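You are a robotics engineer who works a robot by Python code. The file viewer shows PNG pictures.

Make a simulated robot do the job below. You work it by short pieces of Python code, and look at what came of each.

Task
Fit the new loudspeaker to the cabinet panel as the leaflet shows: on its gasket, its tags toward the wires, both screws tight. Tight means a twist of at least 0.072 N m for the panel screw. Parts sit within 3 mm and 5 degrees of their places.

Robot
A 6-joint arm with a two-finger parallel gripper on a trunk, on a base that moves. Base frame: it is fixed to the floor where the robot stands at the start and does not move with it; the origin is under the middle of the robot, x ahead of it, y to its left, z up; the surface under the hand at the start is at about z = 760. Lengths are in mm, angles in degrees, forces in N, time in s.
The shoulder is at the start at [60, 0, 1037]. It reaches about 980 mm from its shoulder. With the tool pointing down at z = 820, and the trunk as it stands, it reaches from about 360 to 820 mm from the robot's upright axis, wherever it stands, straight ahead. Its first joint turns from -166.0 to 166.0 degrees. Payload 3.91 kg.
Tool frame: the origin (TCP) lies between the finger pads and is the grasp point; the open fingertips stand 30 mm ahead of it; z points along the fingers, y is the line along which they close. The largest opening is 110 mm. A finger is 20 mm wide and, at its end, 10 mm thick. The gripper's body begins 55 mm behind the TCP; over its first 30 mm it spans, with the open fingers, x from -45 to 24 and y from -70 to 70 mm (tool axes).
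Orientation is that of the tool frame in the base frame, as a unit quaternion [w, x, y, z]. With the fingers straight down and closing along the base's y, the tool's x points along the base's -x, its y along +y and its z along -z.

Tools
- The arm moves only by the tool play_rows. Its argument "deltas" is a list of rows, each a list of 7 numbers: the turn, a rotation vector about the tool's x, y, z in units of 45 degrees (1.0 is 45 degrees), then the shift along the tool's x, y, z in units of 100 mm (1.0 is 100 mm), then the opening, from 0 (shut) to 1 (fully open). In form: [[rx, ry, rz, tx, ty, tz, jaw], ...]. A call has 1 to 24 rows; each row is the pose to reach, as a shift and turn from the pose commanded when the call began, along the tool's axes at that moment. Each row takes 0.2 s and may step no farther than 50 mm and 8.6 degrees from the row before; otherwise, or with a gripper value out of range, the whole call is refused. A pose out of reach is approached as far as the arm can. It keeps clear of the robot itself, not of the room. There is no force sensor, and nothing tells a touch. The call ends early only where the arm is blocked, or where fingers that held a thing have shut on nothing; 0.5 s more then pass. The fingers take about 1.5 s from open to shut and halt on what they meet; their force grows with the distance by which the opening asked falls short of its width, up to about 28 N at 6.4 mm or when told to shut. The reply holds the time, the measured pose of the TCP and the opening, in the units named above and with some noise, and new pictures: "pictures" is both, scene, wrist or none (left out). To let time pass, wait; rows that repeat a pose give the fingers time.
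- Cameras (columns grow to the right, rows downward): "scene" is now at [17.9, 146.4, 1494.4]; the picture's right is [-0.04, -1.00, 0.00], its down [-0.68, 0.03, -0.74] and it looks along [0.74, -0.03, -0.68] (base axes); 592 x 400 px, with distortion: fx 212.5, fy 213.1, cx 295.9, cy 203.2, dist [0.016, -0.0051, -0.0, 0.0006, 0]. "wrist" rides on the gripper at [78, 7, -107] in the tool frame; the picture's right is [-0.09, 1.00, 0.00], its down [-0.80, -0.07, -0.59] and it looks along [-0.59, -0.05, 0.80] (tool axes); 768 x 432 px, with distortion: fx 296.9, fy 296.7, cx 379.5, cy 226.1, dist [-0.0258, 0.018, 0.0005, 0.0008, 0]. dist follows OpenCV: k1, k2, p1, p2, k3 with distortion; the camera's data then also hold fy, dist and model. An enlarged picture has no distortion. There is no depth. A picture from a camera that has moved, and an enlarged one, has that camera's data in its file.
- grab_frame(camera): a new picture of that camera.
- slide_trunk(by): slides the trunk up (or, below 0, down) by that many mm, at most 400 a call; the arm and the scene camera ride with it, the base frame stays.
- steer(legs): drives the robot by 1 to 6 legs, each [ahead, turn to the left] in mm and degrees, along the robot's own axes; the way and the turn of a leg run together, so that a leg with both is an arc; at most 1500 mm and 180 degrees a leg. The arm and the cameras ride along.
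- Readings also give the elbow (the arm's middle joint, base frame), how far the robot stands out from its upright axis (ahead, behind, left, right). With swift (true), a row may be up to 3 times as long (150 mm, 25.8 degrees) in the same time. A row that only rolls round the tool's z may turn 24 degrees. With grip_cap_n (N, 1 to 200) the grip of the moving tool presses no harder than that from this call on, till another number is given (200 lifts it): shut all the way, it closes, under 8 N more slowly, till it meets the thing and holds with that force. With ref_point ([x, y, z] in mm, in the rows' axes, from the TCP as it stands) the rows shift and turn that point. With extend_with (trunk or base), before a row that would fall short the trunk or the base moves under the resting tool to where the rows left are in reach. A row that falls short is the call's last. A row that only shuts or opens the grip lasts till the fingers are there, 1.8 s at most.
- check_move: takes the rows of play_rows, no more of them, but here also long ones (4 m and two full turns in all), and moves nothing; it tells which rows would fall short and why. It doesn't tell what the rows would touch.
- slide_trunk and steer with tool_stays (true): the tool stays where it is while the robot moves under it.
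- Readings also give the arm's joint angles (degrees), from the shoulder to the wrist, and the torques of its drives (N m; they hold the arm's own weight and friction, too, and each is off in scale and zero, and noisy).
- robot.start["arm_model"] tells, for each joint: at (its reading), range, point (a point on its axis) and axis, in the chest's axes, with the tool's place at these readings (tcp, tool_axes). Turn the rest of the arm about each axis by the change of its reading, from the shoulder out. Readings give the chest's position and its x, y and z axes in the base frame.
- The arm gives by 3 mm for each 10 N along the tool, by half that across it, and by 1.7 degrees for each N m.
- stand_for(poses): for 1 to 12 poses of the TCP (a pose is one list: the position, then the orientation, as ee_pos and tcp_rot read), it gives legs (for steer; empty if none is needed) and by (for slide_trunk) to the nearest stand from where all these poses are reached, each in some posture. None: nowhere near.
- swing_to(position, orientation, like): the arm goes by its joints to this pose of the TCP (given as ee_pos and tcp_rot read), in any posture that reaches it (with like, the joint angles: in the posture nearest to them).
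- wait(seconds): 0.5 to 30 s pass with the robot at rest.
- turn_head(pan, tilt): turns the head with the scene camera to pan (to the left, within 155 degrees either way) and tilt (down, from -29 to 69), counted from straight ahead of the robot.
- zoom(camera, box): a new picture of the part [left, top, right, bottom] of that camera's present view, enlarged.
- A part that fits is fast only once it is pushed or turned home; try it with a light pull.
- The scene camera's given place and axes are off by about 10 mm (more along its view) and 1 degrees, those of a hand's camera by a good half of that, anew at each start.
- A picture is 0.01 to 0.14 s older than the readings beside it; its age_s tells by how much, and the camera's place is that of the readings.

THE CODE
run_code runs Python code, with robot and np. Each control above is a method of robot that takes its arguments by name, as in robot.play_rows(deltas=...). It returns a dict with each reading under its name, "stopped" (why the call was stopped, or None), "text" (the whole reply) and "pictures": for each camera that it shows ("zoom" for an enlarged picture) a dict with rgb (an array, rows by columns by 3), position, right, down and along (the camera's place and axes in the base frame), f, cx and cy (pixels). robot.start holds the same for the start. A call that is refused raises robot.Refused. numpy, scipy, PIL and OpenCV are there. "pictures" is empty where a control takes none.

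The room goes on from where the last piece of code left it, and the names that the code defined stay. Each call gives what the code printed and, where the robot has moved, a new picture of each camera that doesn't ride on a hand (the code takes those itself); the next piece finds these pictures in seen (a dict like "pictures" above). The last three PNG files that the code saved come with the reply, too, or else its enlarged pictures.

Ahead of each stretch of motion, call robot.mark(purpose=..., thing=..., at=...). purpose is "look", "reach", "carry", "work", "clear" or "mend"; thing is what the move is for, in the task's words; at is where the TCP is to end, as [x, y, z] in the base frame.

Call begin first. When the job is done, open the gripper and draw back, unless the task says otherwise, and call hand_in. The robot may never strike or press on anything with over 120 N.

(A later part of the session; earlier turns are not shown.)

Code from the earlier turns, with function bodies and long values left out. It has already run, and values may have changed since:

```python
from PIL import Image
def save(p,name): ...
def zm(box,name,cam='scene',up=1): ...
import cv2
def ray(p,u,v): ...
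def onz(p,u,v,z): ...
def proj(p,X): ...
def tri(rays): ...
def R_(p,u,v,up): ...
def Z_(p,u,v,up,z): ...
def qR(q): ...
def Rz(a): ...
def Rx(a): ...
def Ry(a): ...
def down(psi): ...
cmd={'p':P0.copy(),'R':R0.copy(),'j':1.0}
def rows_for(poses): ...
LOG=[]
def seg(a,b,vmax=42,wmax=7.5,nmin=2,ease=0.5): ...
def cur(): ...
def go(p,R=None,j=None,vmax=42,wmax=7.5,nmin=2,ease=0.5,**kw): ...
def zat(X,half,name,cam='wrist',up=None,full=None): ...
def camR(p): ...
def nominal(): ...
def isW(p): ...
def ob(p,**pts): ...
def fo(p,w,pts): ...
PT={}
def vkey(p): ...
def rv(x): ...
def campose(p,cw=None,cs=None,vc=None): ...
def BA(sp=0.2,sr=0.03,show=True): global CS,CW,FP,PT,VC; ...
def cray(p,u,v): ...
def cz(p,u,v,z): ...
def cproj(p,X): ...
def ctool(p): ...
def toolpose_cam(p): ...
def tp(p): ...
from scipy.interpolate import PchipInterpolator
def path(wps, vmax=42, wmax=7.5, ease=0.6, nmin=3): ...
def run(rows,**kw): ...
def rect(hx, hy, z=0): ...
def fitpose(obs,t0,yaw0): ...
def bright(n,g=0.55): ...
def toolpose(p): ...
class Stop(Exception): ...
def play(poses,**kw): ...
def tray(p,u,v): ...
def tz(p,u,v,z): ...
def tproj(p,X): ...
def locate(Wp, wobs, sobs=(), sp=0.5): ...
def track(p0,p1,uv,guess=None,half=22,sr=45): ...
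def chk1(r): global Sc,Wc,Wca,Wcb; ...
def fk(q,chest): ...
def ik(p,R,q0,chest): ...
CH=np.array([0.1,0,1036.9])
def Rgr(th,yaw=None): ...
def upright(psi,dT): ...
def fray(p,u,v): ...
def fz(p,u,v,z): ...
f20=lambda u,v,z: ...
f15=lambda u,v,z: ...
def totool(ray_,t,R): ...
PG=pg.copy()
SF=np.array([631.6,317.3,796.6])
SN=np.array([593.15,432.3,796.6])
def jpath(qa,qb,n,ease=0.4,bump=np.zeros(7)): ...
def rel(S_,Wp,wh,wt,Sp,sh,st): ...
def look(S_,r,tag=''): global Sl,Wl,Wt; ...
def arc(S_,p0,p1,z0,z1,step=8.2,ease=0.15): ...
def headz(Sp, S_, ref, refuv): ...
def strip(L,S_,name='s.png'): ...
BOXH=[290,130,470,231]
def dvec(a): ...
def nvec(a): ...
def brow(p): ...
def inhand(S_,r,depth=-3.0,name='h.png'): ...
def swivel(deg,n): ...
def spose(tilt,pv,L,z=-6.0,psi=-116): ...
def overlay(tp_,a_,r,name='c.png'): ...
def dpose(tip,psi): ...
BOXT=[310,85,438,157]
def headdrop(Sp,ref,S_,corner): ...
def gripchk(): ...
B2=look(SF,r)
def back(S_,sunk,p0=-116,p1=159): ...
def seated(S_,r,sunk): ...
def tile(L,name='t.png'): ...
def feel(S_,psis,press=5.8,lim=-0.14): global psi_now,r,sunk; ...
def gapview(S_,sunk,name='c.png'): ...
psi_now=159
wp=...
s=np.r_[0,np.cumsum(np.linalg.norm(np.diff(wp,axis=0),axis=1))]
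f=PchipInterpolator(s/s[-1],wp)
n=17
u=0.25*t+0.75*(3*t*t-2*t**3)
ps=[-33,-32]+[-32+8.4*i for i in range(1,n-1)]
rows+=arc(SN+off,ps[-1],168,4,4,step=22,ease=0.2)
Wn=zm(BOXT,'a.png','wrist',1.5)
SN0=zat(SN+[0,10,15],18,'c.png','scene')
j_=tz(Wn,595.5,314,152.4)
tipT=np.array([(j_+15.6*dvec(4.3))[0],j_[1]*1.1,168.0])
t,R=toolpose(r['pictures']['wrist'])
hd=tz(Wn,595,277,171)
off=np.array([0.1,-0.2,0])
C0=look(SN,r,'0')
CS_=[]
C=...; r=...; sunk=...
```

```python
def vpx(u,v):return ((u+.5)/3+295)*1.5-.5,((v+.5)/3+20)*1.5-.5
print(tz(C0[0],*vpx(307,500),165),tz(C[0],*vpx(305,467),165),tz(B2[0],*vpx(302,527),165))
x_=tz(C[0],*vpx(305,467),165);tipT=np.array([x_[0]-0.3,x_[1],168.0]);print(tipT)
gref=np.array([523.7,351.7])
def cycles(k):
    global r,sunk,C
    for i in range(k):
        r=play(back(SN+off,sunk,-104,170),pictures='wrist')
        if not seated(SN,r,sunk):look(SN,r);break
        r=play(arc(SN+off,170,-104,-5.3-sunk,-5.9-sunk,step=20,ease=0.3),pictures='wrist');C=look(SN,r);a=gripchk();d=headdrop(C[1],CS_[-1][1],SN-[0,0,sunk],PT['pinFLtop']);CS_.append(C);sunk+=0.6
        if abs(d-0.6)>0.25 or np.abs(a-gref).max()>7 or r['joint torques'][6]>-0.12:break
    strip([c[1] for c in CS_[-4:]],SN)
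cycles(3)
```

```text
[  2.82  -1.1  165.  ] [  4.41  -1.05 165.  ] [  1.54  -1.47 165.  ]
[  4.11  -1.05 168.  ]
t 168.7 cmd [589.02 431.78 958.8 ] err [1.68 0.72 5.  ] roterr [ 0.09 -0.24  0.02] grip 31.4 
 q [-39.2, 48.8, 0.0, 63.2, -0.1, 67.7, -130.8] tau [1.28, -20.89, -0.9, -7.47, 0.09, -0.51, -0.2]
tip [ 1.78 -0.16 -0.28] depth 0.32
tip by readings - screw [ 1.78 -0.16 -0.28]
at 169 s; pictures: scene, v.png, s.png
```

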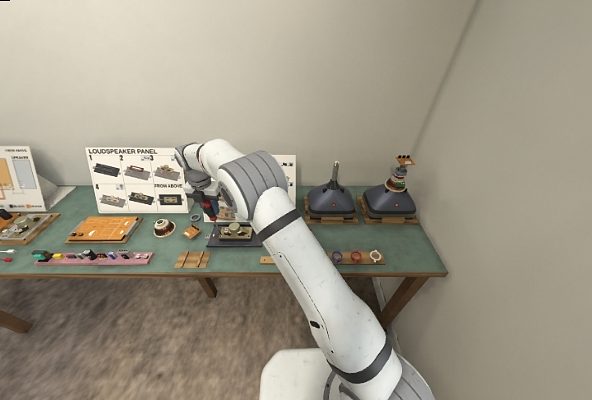

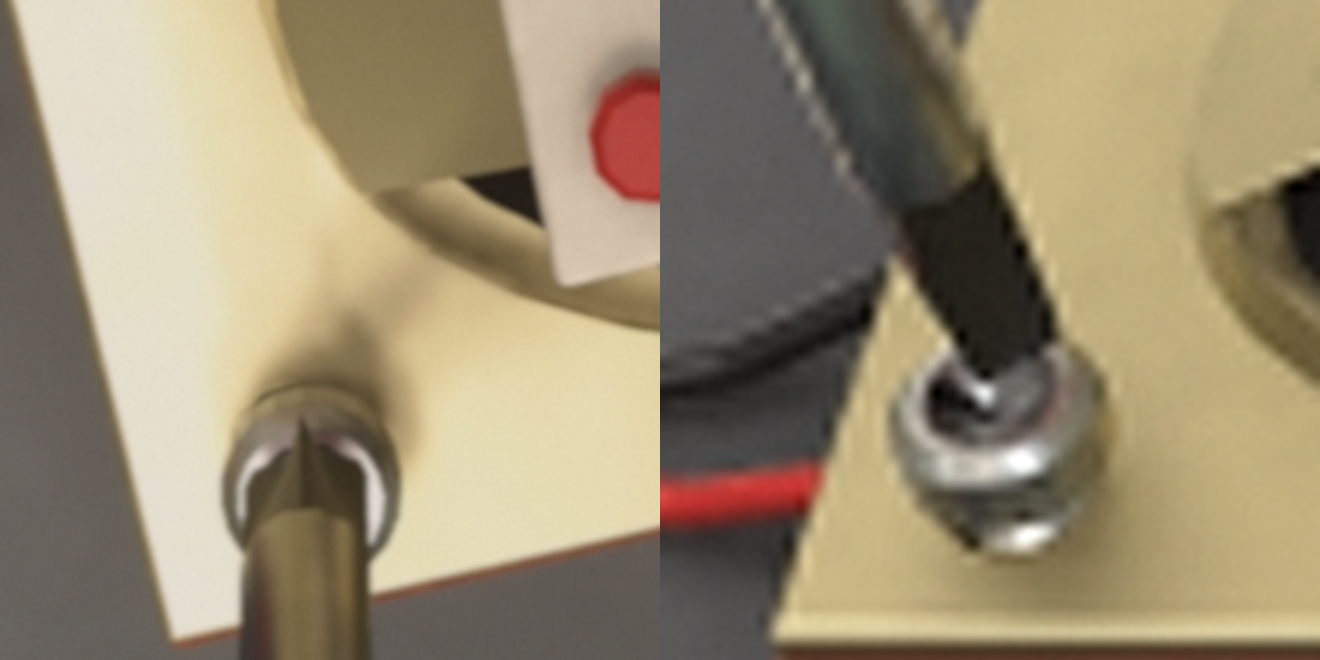

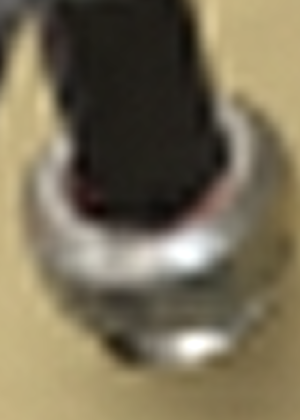

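```python
d=rel(SN,Wt,np.array([312,498])/2,np.array([304,452])/2,Sl,np.array([992,403])/3,np.array([1015,372])/3)
robot.mark(purpose='mend',thing='first screw',at=[float(x) for x in dpose(SN+[0,0,-4],170)[0]])
p=cmd['p']+[0,0,5.5];R=cmd['R']
tipT=np.array([5.1,-1.05,168.0]);off=np.array([-0.6,0.1,0])
r=play([(p,R,0)]+[dpose(SN+off+[0,0,z-sunk],170) for z in (1.8,1.5,0.3,-2,-4,-5.2)],pictures='wrist');look(SN,r);print(seated(SN,r,sunk))
```

```text
tip-head [ 2.13 -0.25 -0.55] res [ 0.83 -0.5  -1.22  0.12]
t 170.3 cmd [587.35 432.25 958.8 ] err [0.55 1.15 1.7 ] roterr [ 0.1  -0.12  0.02] grip 31.4 
 q [-39.3, 48.7, 0.0, 63.8, 0.0, 67.4, -130.6] tau [1.19, -24.24, -0.85, -9.58, -0.06, -0.26, -0.2]
tip by readings - screw [-0.07  0.41 -4.45]
tip [-0.07  0.41 -4.45] depth -3.85
True
at 170 s; pictures: scene, v.png
```

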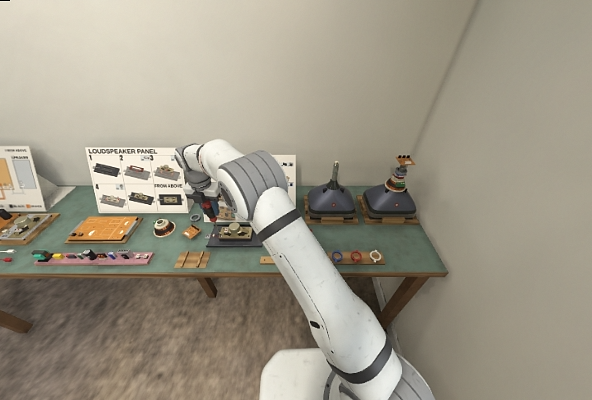

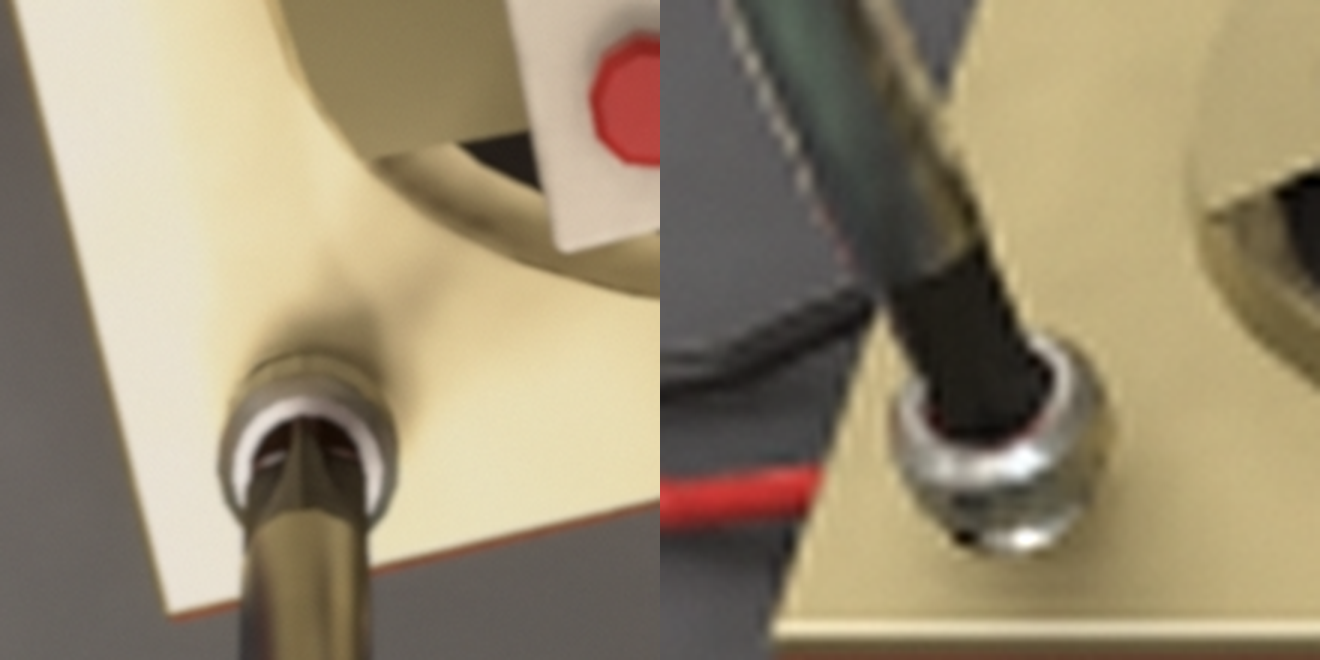

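```python
robot.mark(purpose='work',thing='first screw',at=[float(x) for x in dpose(SN+[0,0,-7],170)[0]])
tipT=np.array([4.2,-1.05,168.0]);off=np.array([-0.4,-0.1,0]);offs=np.array([-1.2,0.1,0])
def stroke(p1=-104):
    global r,sunk,C,psi_now
    ds=0.8*(166-p1)/360
    r=play(arc(SN+off,170,p1,-5.3-sunk,-5.3-ds-sunk,step=20,ease=0.3),pictures='wrist');psi_now=p1;C=look(SN,r);a=gripchk();d=headdrop(C[1],CS_[-1][1],SN-[0,0,sunk],PT['pinFLtop']);CS_.append(C);sunk+=ds
    return not(abs(d-ds)>0.25 or np.abs(a-gref).max()>4 or r['joint torques'][6]>-0.12)
def reseat():
    global r
    r=play(back(SN+offs,sunk,-104,170),pictures='wrist');ok=seated(SN,r,sunk)
    if not ok:look(SN,r)
    return ok
ok=stroke() and reseat() and stroke() and reseat() and stroke();print(ok,sunk);strip([c[1] for c in CS_[-4:]],SN)
```

```text
t 173.9 cmd [592.75 427.87 958.1 ] err [-0.35  1.83  1.5 ] roterr [-0.32  0.04  0.19] grip 31.4 
 q [-38.8, 49.4, 0.0, 62.7, -0.2, 68.3, 142.7] tau [1.65, -23.77, -0.97, -9.79, 0.18, -0.83, -0.22]
tip by readings - screw [-0.82 -0.08 -5.64]
track (524, 340) [523.87 351.1 ] 0.98
boundary row 306.25
head sunk 0.48 match 0.96 0.99
t 178.0 cmd [587.63 432.1  958.2 ] err [0.67 0.8  2.3 ] roterr [ 0.12  0.1  -0.1 ] grip 31.4 
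 q [-39.2, 48.9, 0.0, 63.6, 0.2, 67.5, -130.7] tau [1.33, -23.05, -0.81, -8.61, -0.12, -0.14, -0.2]
tip [-0.98  0.96 -4.53] depth -3.33
t 181.6 cmd [592.75 427.87 957.5 ] err [1.05 0.03 2.9 ] roterr [-0.05  0.25  0.35] grip 31.4 
 q [-38.7, 49.3, 0.0, 62.9, 0.1, 68.0, 142.4] tau [1.5, -24.26, -0.84, -8.79, 0.16, -0.59, -0.2]
tip by readings - screw [-0.02 -0.59 -4.34]
track (524, 340) [523.82 350.56] 0.98
boundary row 306.25
head sunk 0.55 match 0.93 0.99
t 185.8 cmd [587.63 432.1  957.6 ] err [ 1.07 -0.2   2.6 ] roterr [0.13 0.22 0.02] grip 31.4 
 q [-39.2, 49.1, 0.0, 63.4, 0.2, 67.6, -130.9] tau [2.42, -22.48, -0.96, -8.61, -0.17, -0.27, -0.3]
tip [-1.21  0.12 -4.7 ] depth -2.9
t 189.4 cmd [592.75 427.87 956.9 ] err [ 0.35 -0.27  2.2 ] roterr [0.09 0.07 0.19] grip 31.4 
 q [-38.7, 49.2, 0.0, 63.2, 0.1, 67.7, 142.4] tau [1.38, -24.33, -0.96, -8.82, 0.07, -0.59, -0.24]
tip by readings - screw [-0.98 -0.78 -5.42]
track (524, 340) [523.64 349.87] 0.98
boundary row 306.25
head sunk 0.49 match 0.94 1.0
True 2.4
at 189 s; pictures: scene, v.png, s.png
```

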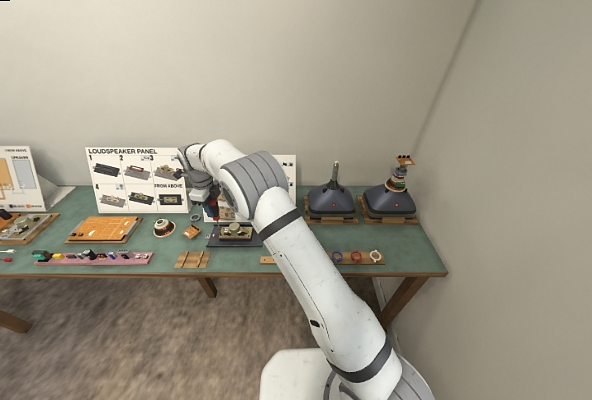

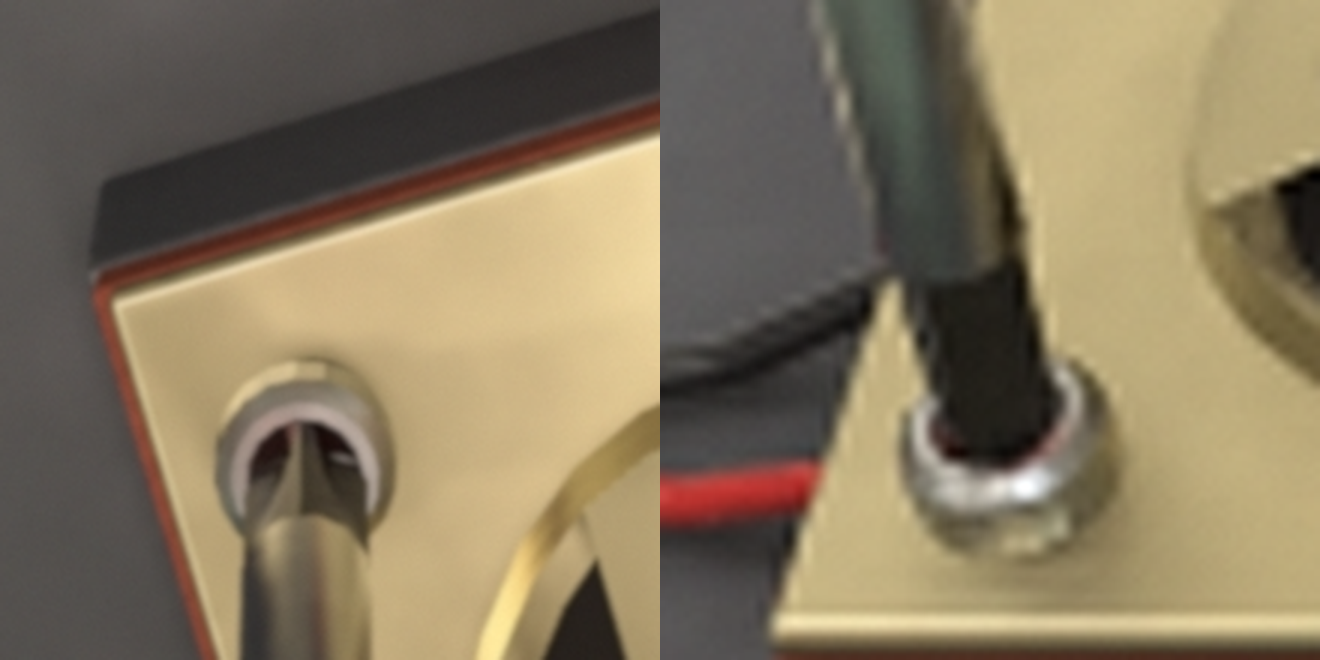

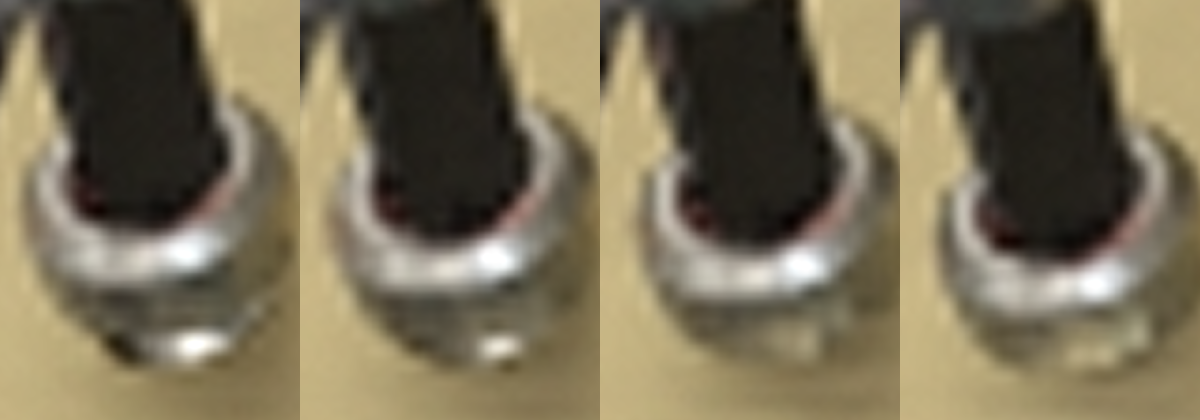

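```python
gref=np.array([523.6,349.9]);offs=np.array([-0.9,0.1,0])
ok=reseat() and stroke();print(ok,sunk);gapview(SN,sunk)
def jz(tag,S_):
    z=[(toolpose(r_['pictures']['wrist'])[0][2]-p_[2]) for p_,R_c,r_ in LOG if 'wrist' in r_['pictures'] and np.linalg.norm(p_[:2]-S_[:2])<8 and 954<p_[2]<958.75 and abs(R_c[2,2]+1)<1e-6];print(tag,len(z),np.mean(z),np.std(z))
jz('far right',SF);jz('near left',SN)
```

```text
t 193.3 cmd [587.93 432.1  957.  ] err [1.57 0.9  2.1 ] roterr [ 0.11 -0.01  0.02] grip 31.4 
 q [-39.3, 49.0, 0.0, 63.5, 0.0, 67.5, -130.7] tau [1.91, -25.22, -0.85, -9.31, 0.34, -0.39, -0.31]
tip [-0.25  0.78 -4.29] depth -1.89
t 197.1 cmd [592.75 427.87 956.3 ] err [ 0.95 -0.77  2.6 ] roterr [0.04 0.32 0.1 ] grip 31.4 
 q [-38.7, 49.4, 0.0, 62.9, 0.2, 67.9, 142.6] tau [1.61, -25.39, -0.84, -10.01, 0.05, -0.47, -0.22]
tip by readings - screw [-0.4  -0.92 -6.14]
track (524, 340) [523.55 349.8 ] 0.98
boundary row 306.25
head sunk 0.49 match 0.95 1.0
True 3.0
far right 21 2.740026243704116 0.48807751217251105
near left 8 2.2339995110450843 0.6539773251724489
at 197 s; pictures: scene, v.png, c.png
```

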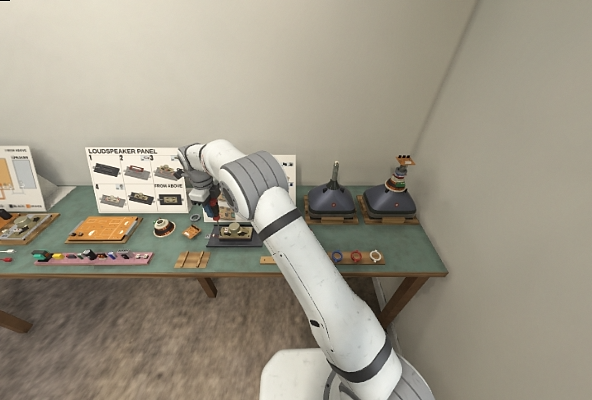

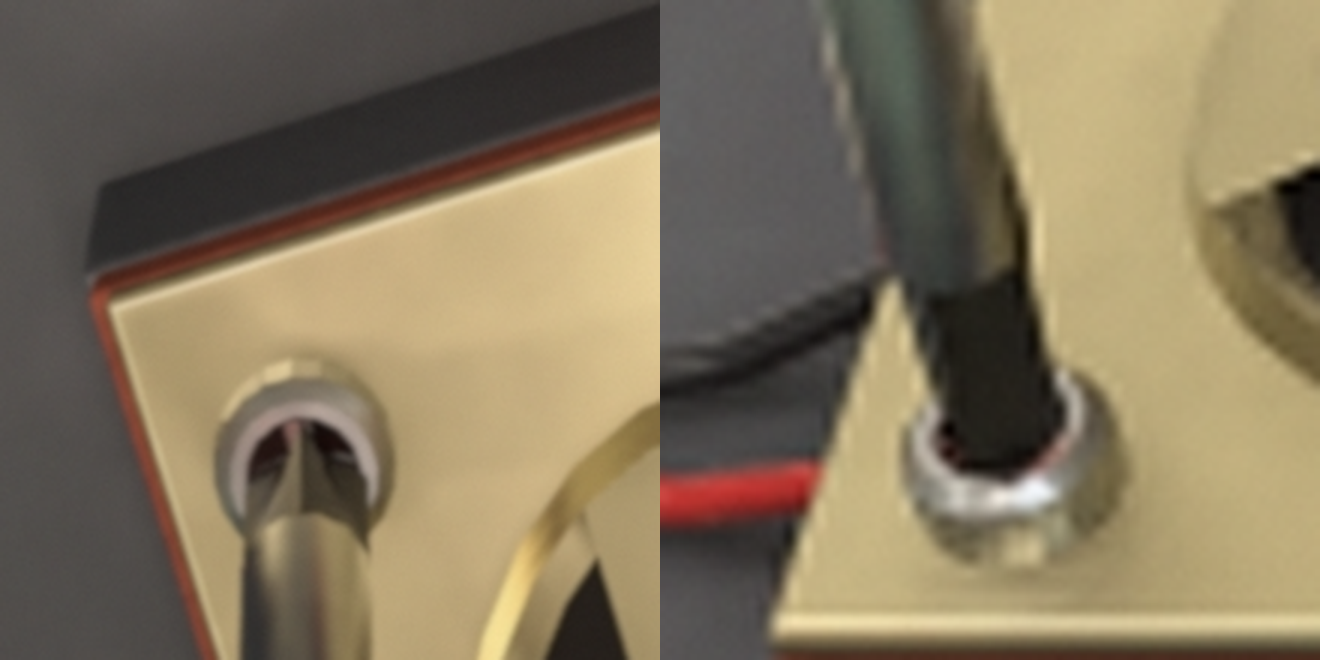

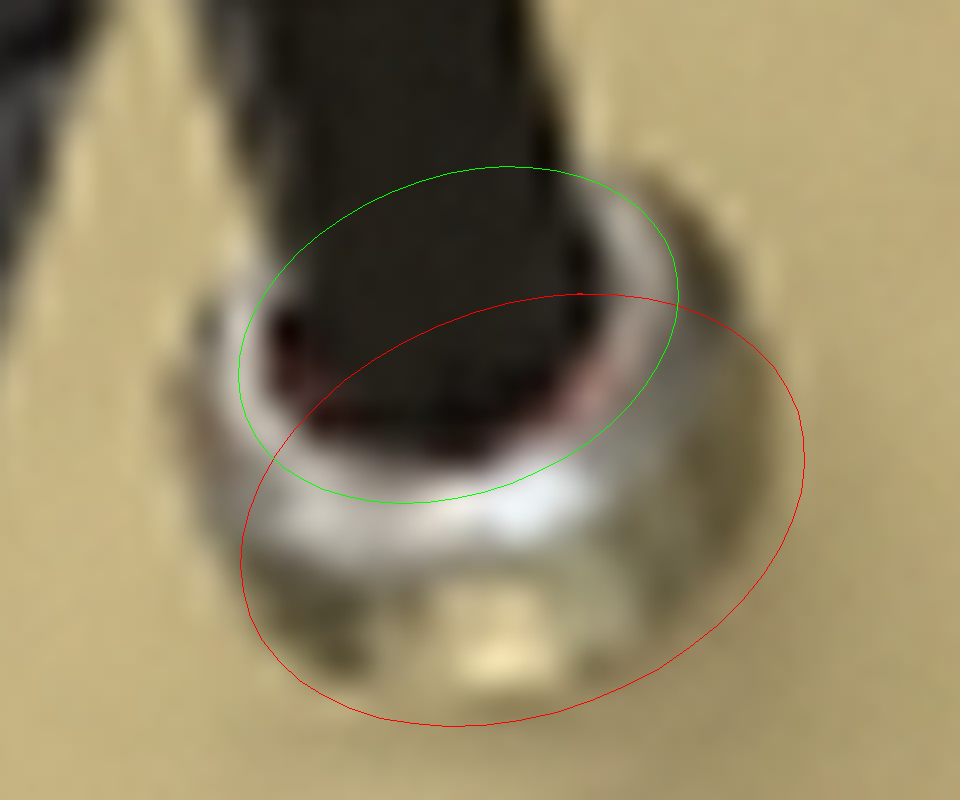

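```python
def tile(L,name='t.png'):
    im=Image.new('RGB',(260*len(L),520))
    for i,(Wt_,Sp,S_) in enumerate(L):
        im.paste(Image.fromarray((255*(Wt_['rgb'][130:217,352:439]/255.)**.75).astype('uint8')).resize((260,260),Image.LANCZOS),(260*i,0))
        u,v=(cproj(Sp,S_)+.5)/2-.5;M=np.array([[4.5,0,125-4.5*u],[0,4.5,110-4.5*v]]);im.paste(Image.fromarray(cv2.warpAffine(Sp['rgb'],M,(260,260),flags=cv2.INTER_CUBIC)),(260*i,260))
    im.save(name)
if reseat():
    psi_now=170;M1=feel(SN,[-30,-104],press=5.8)
    if psi_now==-104 and r['joint torques'][6]<-0.14 and reseat():
        psi_now=170;M2=feel(SN,[90,45,15,-5,-20,-33],press=6.6,lim=-0.13)
print(psi_now,sunk)
```

```text
t 201.0 cmd [587.93 432.1  956.4 ] err [1.47 0.1  2.1 ] roterr [ 0.01  0.11 -0.21] grip 31.4 
 q [-39.2, 49.2, 0.0, 63.3, 0.1, 67.7, -130.6] tau [2.08, -23.22, -0.96, -9.02, 0.07, -0.32, -0.32]
tip [-0.11  0.24 -6.33] depth -3.33
t 203.8 cmd [596.91 431.01 955.36] err [-0.21  0.59  3.14] roterr [-0.11  0.03  0.2 ] grip 31.4 
 q [-38.8, 50.3, 0.0, 61.2, 0.0, 68.6, 68.7] tau [0.76, -22.91, -0.84, -7.92, 0.27, -0.47, -0.2]
tip by readings - screw [-0.14 -0.77 -6.7 ]
track (524, 340) [521.79 350.2 ] 0.89
boundary row 306.25
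   PSI -30 T7 -0.2
t 205.2 cmd [592.75 427.87 955.19] err [-0.05  1.53  1.91] roterr [-0.16  0.02  0.03] grip 31.4 
 q [-38.8, 49.5, 0.0, 62.8, -0.1, 68.0, 142.8] tau [1.61, -23.91, -0.82, -9.0, 0.05, -0.59, -0.22]
tip by readings - screw [-0.28 -0.06 -7.15]
track (524, 340) [523.85 349.34] 0.98
boundary row 306.25
   PSI -104 T7 -0.22
t 209.2 cmd [587.93 432.1  955.79] err [ 0.67 -0.4   2.11] roterr [ 0.    0.   -0.21] grip 31.4 
 q [-39.3, 49.1, 0.0, 63.5, 0.0, 67.4, -130.5] tau [1.61, -23.25, -0.76, -9.27, 0.13, -0.5, -0.26]
tip [-0.43 -0.19 -6.78] depth -3.17
t 210.7 cmd [591.7  436.4  954.21] err [1.6  1.3  3.99] roterr [-0.16  0.    0.08] grip 31.4 
 q [-39.4, 50.3, 0.0, 61.3, 0.0, 68.6, -50.7] tau [1.71, -24.03, -0.96, -9.03, 0.34, -0.31, -0.3]
tip by readings - screw [ 0.45  0.14 -6.21]
track (524, 340) [523.86 349.19] 0.97
boundary row 306.25
   PSI 90 T7 -0.3
t 212.0 cmd [594.98 435.91 954.11] err [ 0.62 -0.51  4.79] roterr [ 0.21  0.09 -0.08] grip 31.4 
 q [-39.0, 50.5, 0.0, 61.0, 0.2, 68.5, -6.0] tau [0.36, -22.99, -0.98, -8.11, 0.19, -0.51, -0.22]
tip by readings - screw [ 0.44 -0.08 -6.06]
track (524, 340) [524.65 349.36] 0.89
boundary row 306.25
   PSI 45 T7 -0.22
t 213.1 cmd [596.54 434.3  954.05] err [0.76 0.2  5.05] roterr [-0.08 -0.24  0.06] grip 31.4 
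 q [-39.0, 50.4, 0.0, 61.0, -0.1, 68.5, 23.9] tau [1.43, -22.29, -0.82, -8.51, 0.26, -0.2, -0.19]
tip by readings - screw [ 0.61 -1.06 -6.  ]
track (524, 340) [523.94 350.44] 0.93
boundary row 306.25
   PSI 15 T7 -0.19
t 213.9 cmd [597.03 432.88 954.  ] err [-0.23  0.02  2.5 ] roterr [-0.13 -0.34  0.07] grip 31.4 
 q [-39.0, 50.3, 0.0, 61.3, -0.3, 68.3, 44.0] tau [1.51, -23.16, -0.87, -7.93, 0.21, -0.32, -0.19]
tip by readings - screw [ 0.2  -0.2  -7.71]
track (524, 340) [523.81 349.76] 0.86
boundary row 304.75
   PSI -5 T7 -0.19
t 214.8 cmd [597.06 431.75 953.97] err [0.14 0.25 3.73] roterr [-0.11  0.02  0.3 ] grip 31.4 
 q [-38.8, 50.5, 0.0, 60.9, -0.1, 68.7, 58.5] tau [1.53, -21.36, -1.01, -7.77, 0.1, -0.52, -0.15]
tip by readings - screw [ 0.3  -0.59 -6.76]
track (524, 340) [521.99 350.54] 0.91
boundary row 306.25
   PSI -20 T7 -0.15
t 215.7 cmd [596.84 430.79 953.94] err [-0.24 -0.09  4.46] roterr [0.   0.   0.37] grip 31.4 
 q [-38.7, 50.1, 0.0, 61.6, 0.0, 68.2, 71.4] tau [1.08, -21.64, -0.91, -7.94, 0.3, -0.47, -0.02]
tip by readings - screw [-0.55 -0.2  -6.56]
track (524, 340) [521.88 350.31] 0.88
boundary row 304.75
   PSI -33 T7 -0.02
-33 4.0600000000000005
at 216 s; pictures: scene, v.png, t.png
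```

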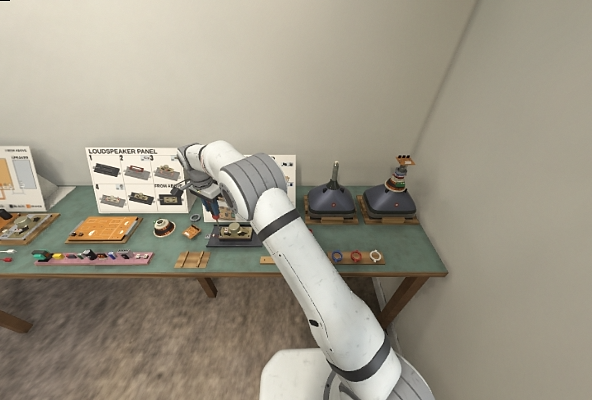

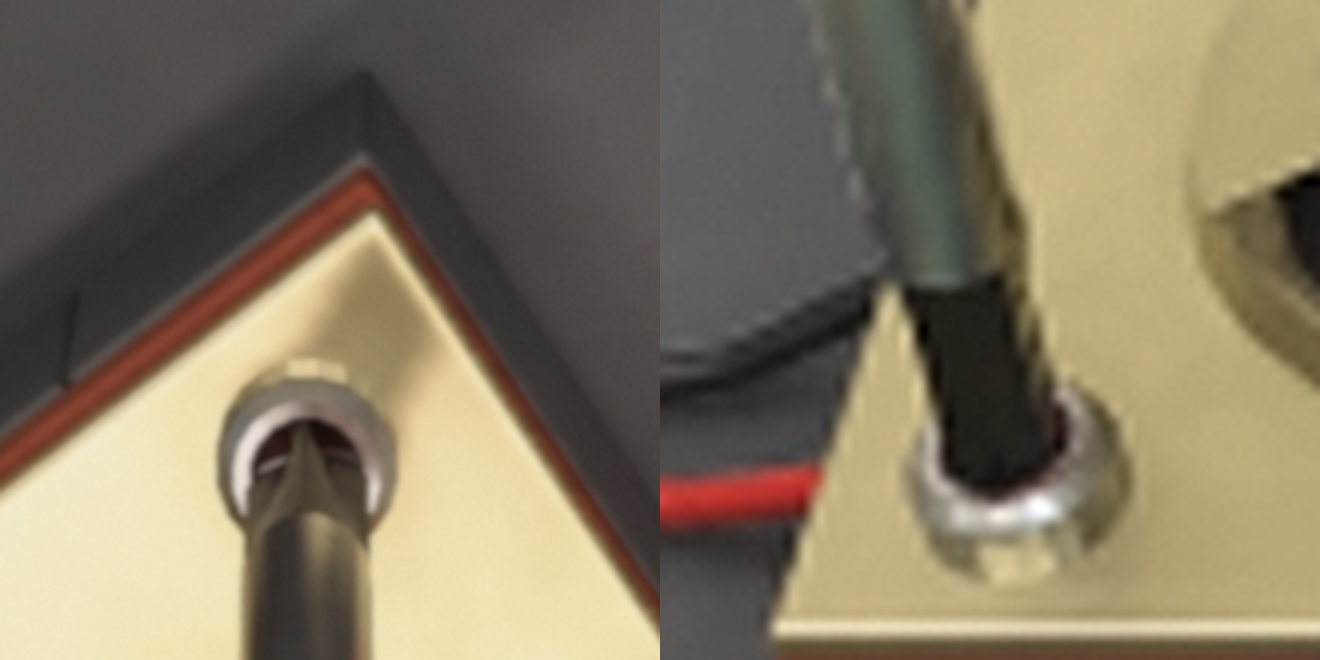

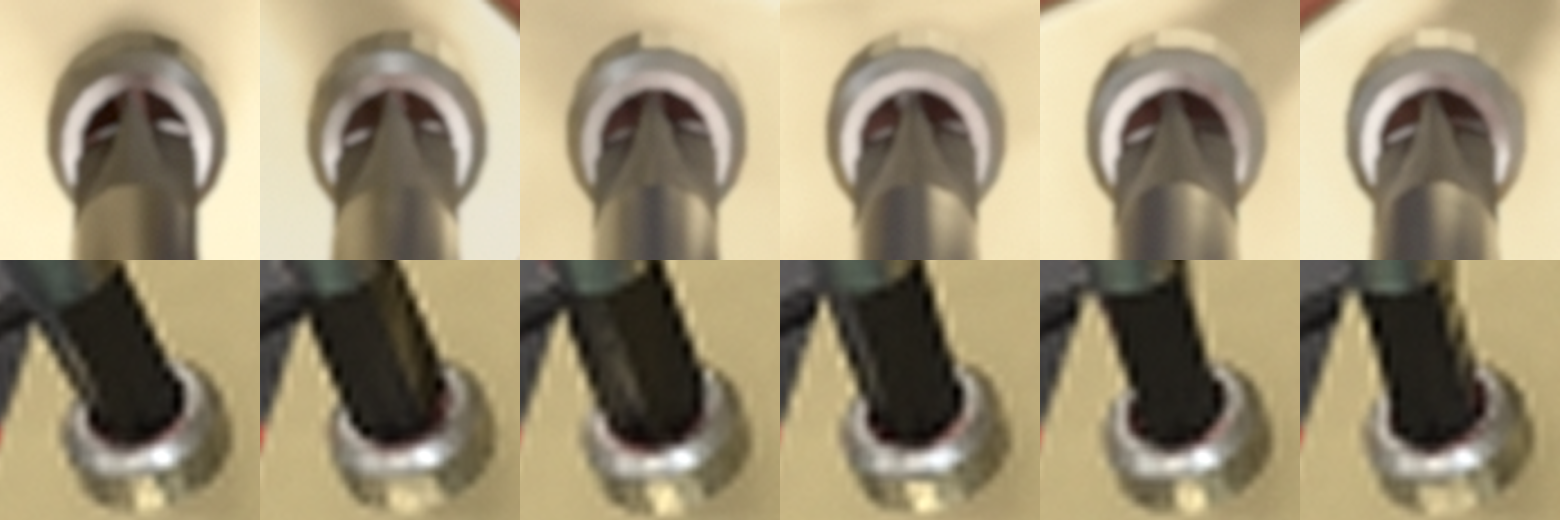

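```python
Rg=Rgr(33,-2.0);PF=PG+[1.0,12,0]
tipEnd=np.array([585.7,-44.0,760.5]);pc=tipEnd-Rg@tipT;print('contact pose',pc,'final',PF)
robot.mark(purpose='carry',thing='screwdriver',at=[float(x) for x in PF])
r=play([dpose(SN+off+[0,0,z],ps) for z,ps in ((-7.5,-32.3),(-3,-32),(7,-32),(24,-32),(42,-33))],pictures='wrist')
W40a=zat(SN+[0,0,-4],64,'a.png');S40=zat([612,375,800],22,'b.png','scene');gripchk()
rows=path([([572,380,1020],Rgr(88,52),0),([572,60,965],Rgr(55,14),0),(pc+[0,18,40],Rgr(35,-1),0),(pc+[0,0,7],Rg,0)],vmax=36,wmax=6,ease=0.8);print(len(rows))
q=np.array(r['joint angles'])
for x in rows:
    q,e=ik(x[0],x[1],q,CH);print(np.round(x[0]),np.round(x[0]+x[1]@tipT),np.round(fk(q,CH)[2][4]),round(e,2))
```

```text
contact pose [ 581.75 -187.13  848.48] final [ 579.1 -207.8  784.7]
t 217.1 cmd [ 596.84  430.79 1006.6 ] err [-0.14  0.31 -0.5 ] roterr [0.14 0.08 0.01] grip 31.4 
 q [-38.8, 47.9, 0.0, 58.2, 0.0, 73.9, 71.8] tau [1.45, -27.91, -0.75, -11.31, 0.21, -0.14, -0.26]
track (524, 340) [521.96 350.36] 0.89
boundary row 304.75
25
[ 593.  424. 1009.] [588. 426. 841.] [ 593.  423. 1214.] 0.0
[ 585.  413. 1013.] [580. 416. 845.] [ 587.  411. 1218.] 0.0
[ 577.  398. 1018.] [570. 402. 850.] [ 580.  395. 1223.] 0.0
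[ 572.  379. 1020.] [563. 385. 852.] [ 578.  375. 1225.] 0.0
[ 572.  356. 1019.] [560. 369. 852.] [ 582.  344. 1224.] 0.0
[ 572.  330. 1018.] [556. 350. 852.] [ 587.  308. 1221.] 0.0
[ 572.  300. 1015.] [553. 329. 850.] [ 591.  268. 1216.] 0.0
[ 572.  268. 1010.] [549. 306. 848.] [ 595.  224. 1209.] 0.0
[ 572.  233. 1004.] [547. 282. 845.] [ 599.  178. 1199.] 0.0
[572. 197. 996.] [545. 256. 841.] [ 601.  129. 1188.] 0.0
[572. 159. 988.] [544. 229. 838.] [ 602.   78. 1174.] 0.0
[572. 121. 979.] [544. 201. 834.] [ 603.   28. 1159.] 0.0
[572.  84. 971.] [546. 174. 831.] [ 602.  -22. 1143.] 0.0
[572.  47. 962.] [548. 146. 829.] [ 599.  -71. 1128.] 0.0
[573.   8. 953.] [552. 115. 825.] [ 596. -120. 1112.] 0.0
[575. -33. 944.] [558.  82. 822.] [ 594. -169. 1095.] 0.0
[577. -70. 933.] [563.  51. 818.] [ 592. -215. 1078.] 0.0
[ 579. -104.  923.] [569.  23. 813.] [ 589. -255. 1061.] 0.0
[ 580. -132.  912.] [574.   0. 808.] [ 586. -289. 1043.] 0.0
[ 581. -153.  901.] [579. -17. 802.] [ 583. -315. 1026.] 0.0
[ 582. -167.  891.] [582. -27. 797.] [ 580. -334. 1009.] 0.0
[ 582. -176.  880.] [584. -35. 789.] [ 578. -345.  996.] 0.0
[ 582. -182.  869.] [585. -40. 779.] [ 577. -352.  983.] 0.0
[ 582. -185.  861.] [585. -43. 772.] [ 576. -357.  973.] 0.0
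[ 582. -187.  855.] [586. -44. 768.] [ 576. -359.  967.] 0.0
at 217 s; pictures: scene, a.png, b.png
```

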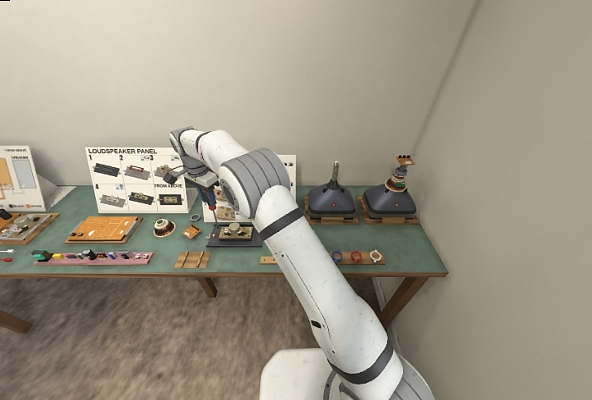

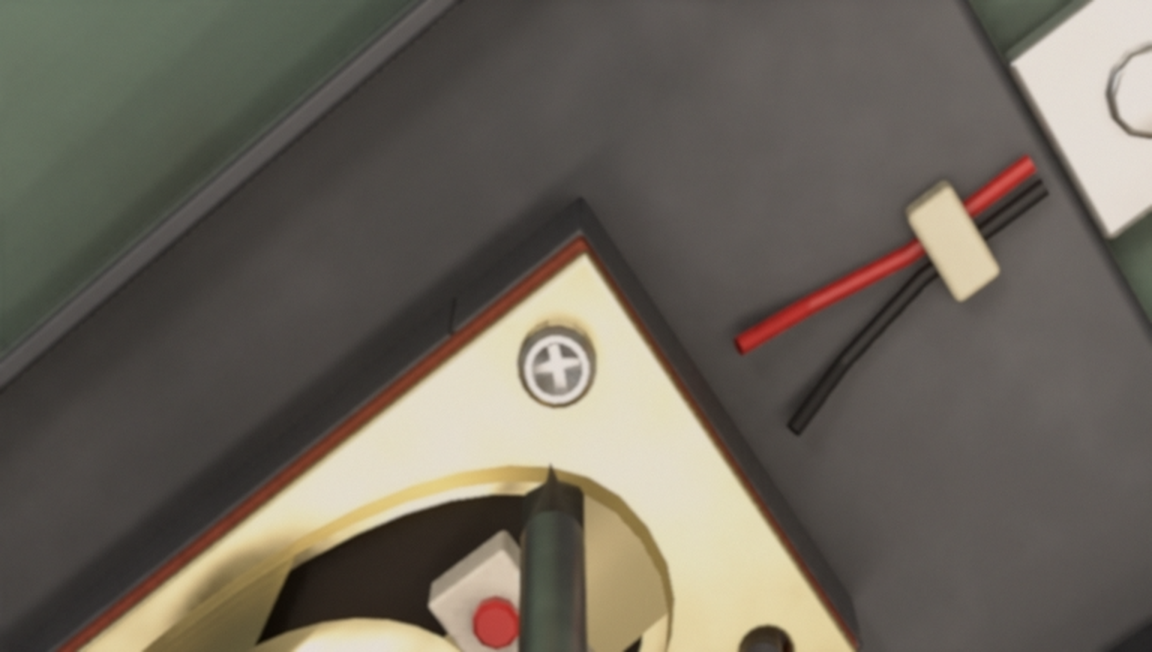

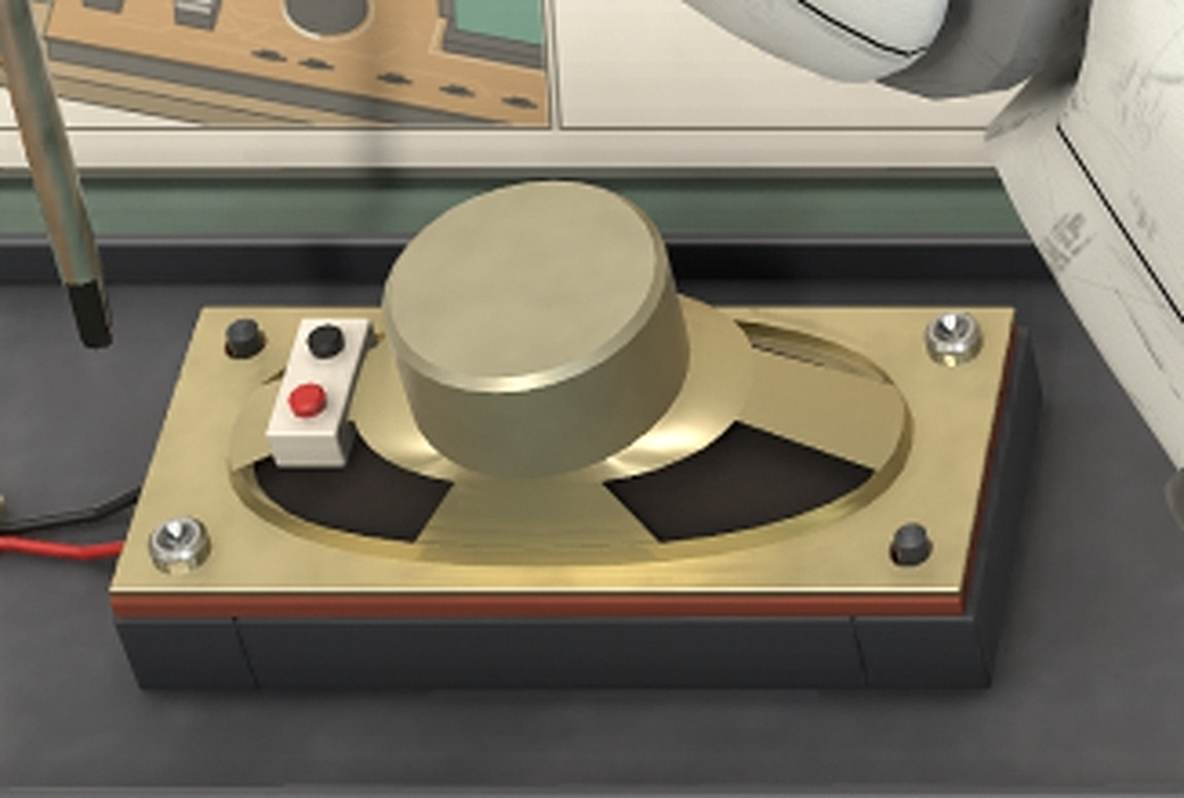

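```python
rows=path([([572,380,1020],Rgr(88,52),0),([572,60,965],Rgr(55,14),0),(pc+[0,18,40],Rgr(35,-1),0),(pc+[0,0,7],Rg,0)],vmax=38,wmax=6.3,ease=0.8);print(len(rows))
r=run(rows,pictures='wrist');gripchk();save(r['pictures']['wrist'],'w.png');S41=zat([582,-150,810],48,'c.png','scene');print(r['stands out'])
```

```text
24
t 222.4 cmd [ 581.75 -187.13  855.48] err [-0.45 -1.57  0.72] roterr [-0.24  0.   -0.03] grip 31.4 
 q [34.9, 57.3, 0.0, 81.3, 45.0, 83.6, 33.9] tau [1.5, -27.79, -0.8, -8.29, 0.85, 0.72, -0.22]
track (524, 340) [523.07 348.65] 0.91
boundary row 304.75
[638.0, 260.0, 263.0, 422.0]
at 222 s; pictures: scene, w.png, c.png
```

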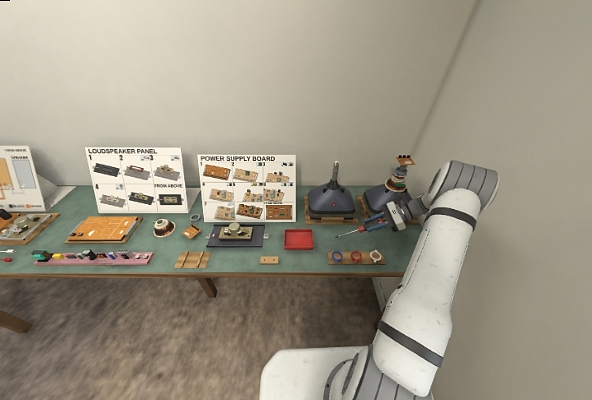

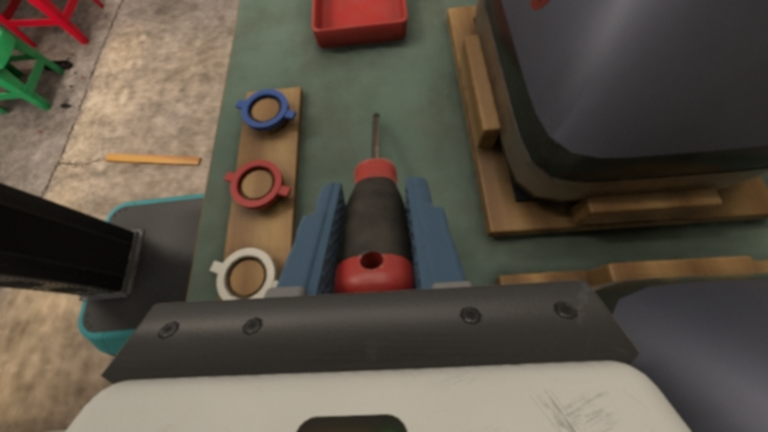

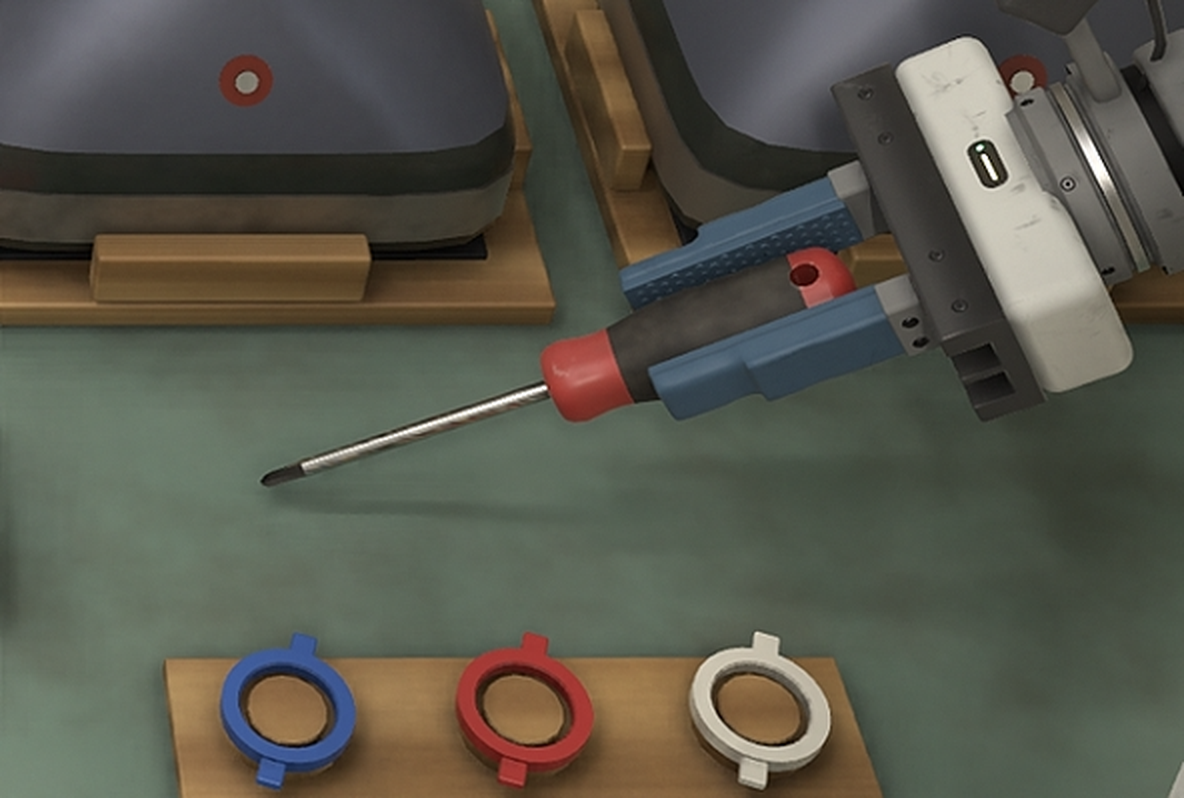

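```python
pv=np.array([-8.5,0,8.]);Lp=np.linalg.norm((tipT-pv)*[1,0,1]);hdir=Rz(-2.0)@np.array([0,1.,0]);T0=np.array([586.3,-44.0,759.5])
def lay(el):return (T0-hdir*Lp*np.cos(np.radians(el))+[0,0,Lp*np.sin(np.radians(el))]-Rg@pv,Rg,0)
print(lay(28.5)[0],lay(12)[0],lay(5.2)[0])
r=play([(pc+[0,0,3],Rg,0)]+[lay(e) for e in (28.3,26.5,24,21,18,15,12.5,11)],pictures='wrist');save(r['pictures']['wrist'],'w.png');S42=zat([582,-150,790],44,'c.png','scene');p=zm(BOXH,'h.png','wrist',1.5);print(brow(p),r['stands out'])
```

```text
[ 581.3  -187.05  847.57] [ 580.75 -202.98  804.36] [ 580.65 -205.82  785.53]
t 224.5 cmd [ 580.73 -203.54  801.61] err [ 0.17 -0.86  1.19] roterr [ 0.52 -0.12 -0.18] grip 31.7 
 q [36.2, 64.2, 0.0, 76.9, 44.7, 83.1, 31.5] tau [0.98, -25.93, -0.9, -7.87, 0.22, 0.11, -0.28]
225.25 [636.0, 260.0, 263.0, 438.0]
at 225 s; pictures: scene, w.png, c.png, h.png
```

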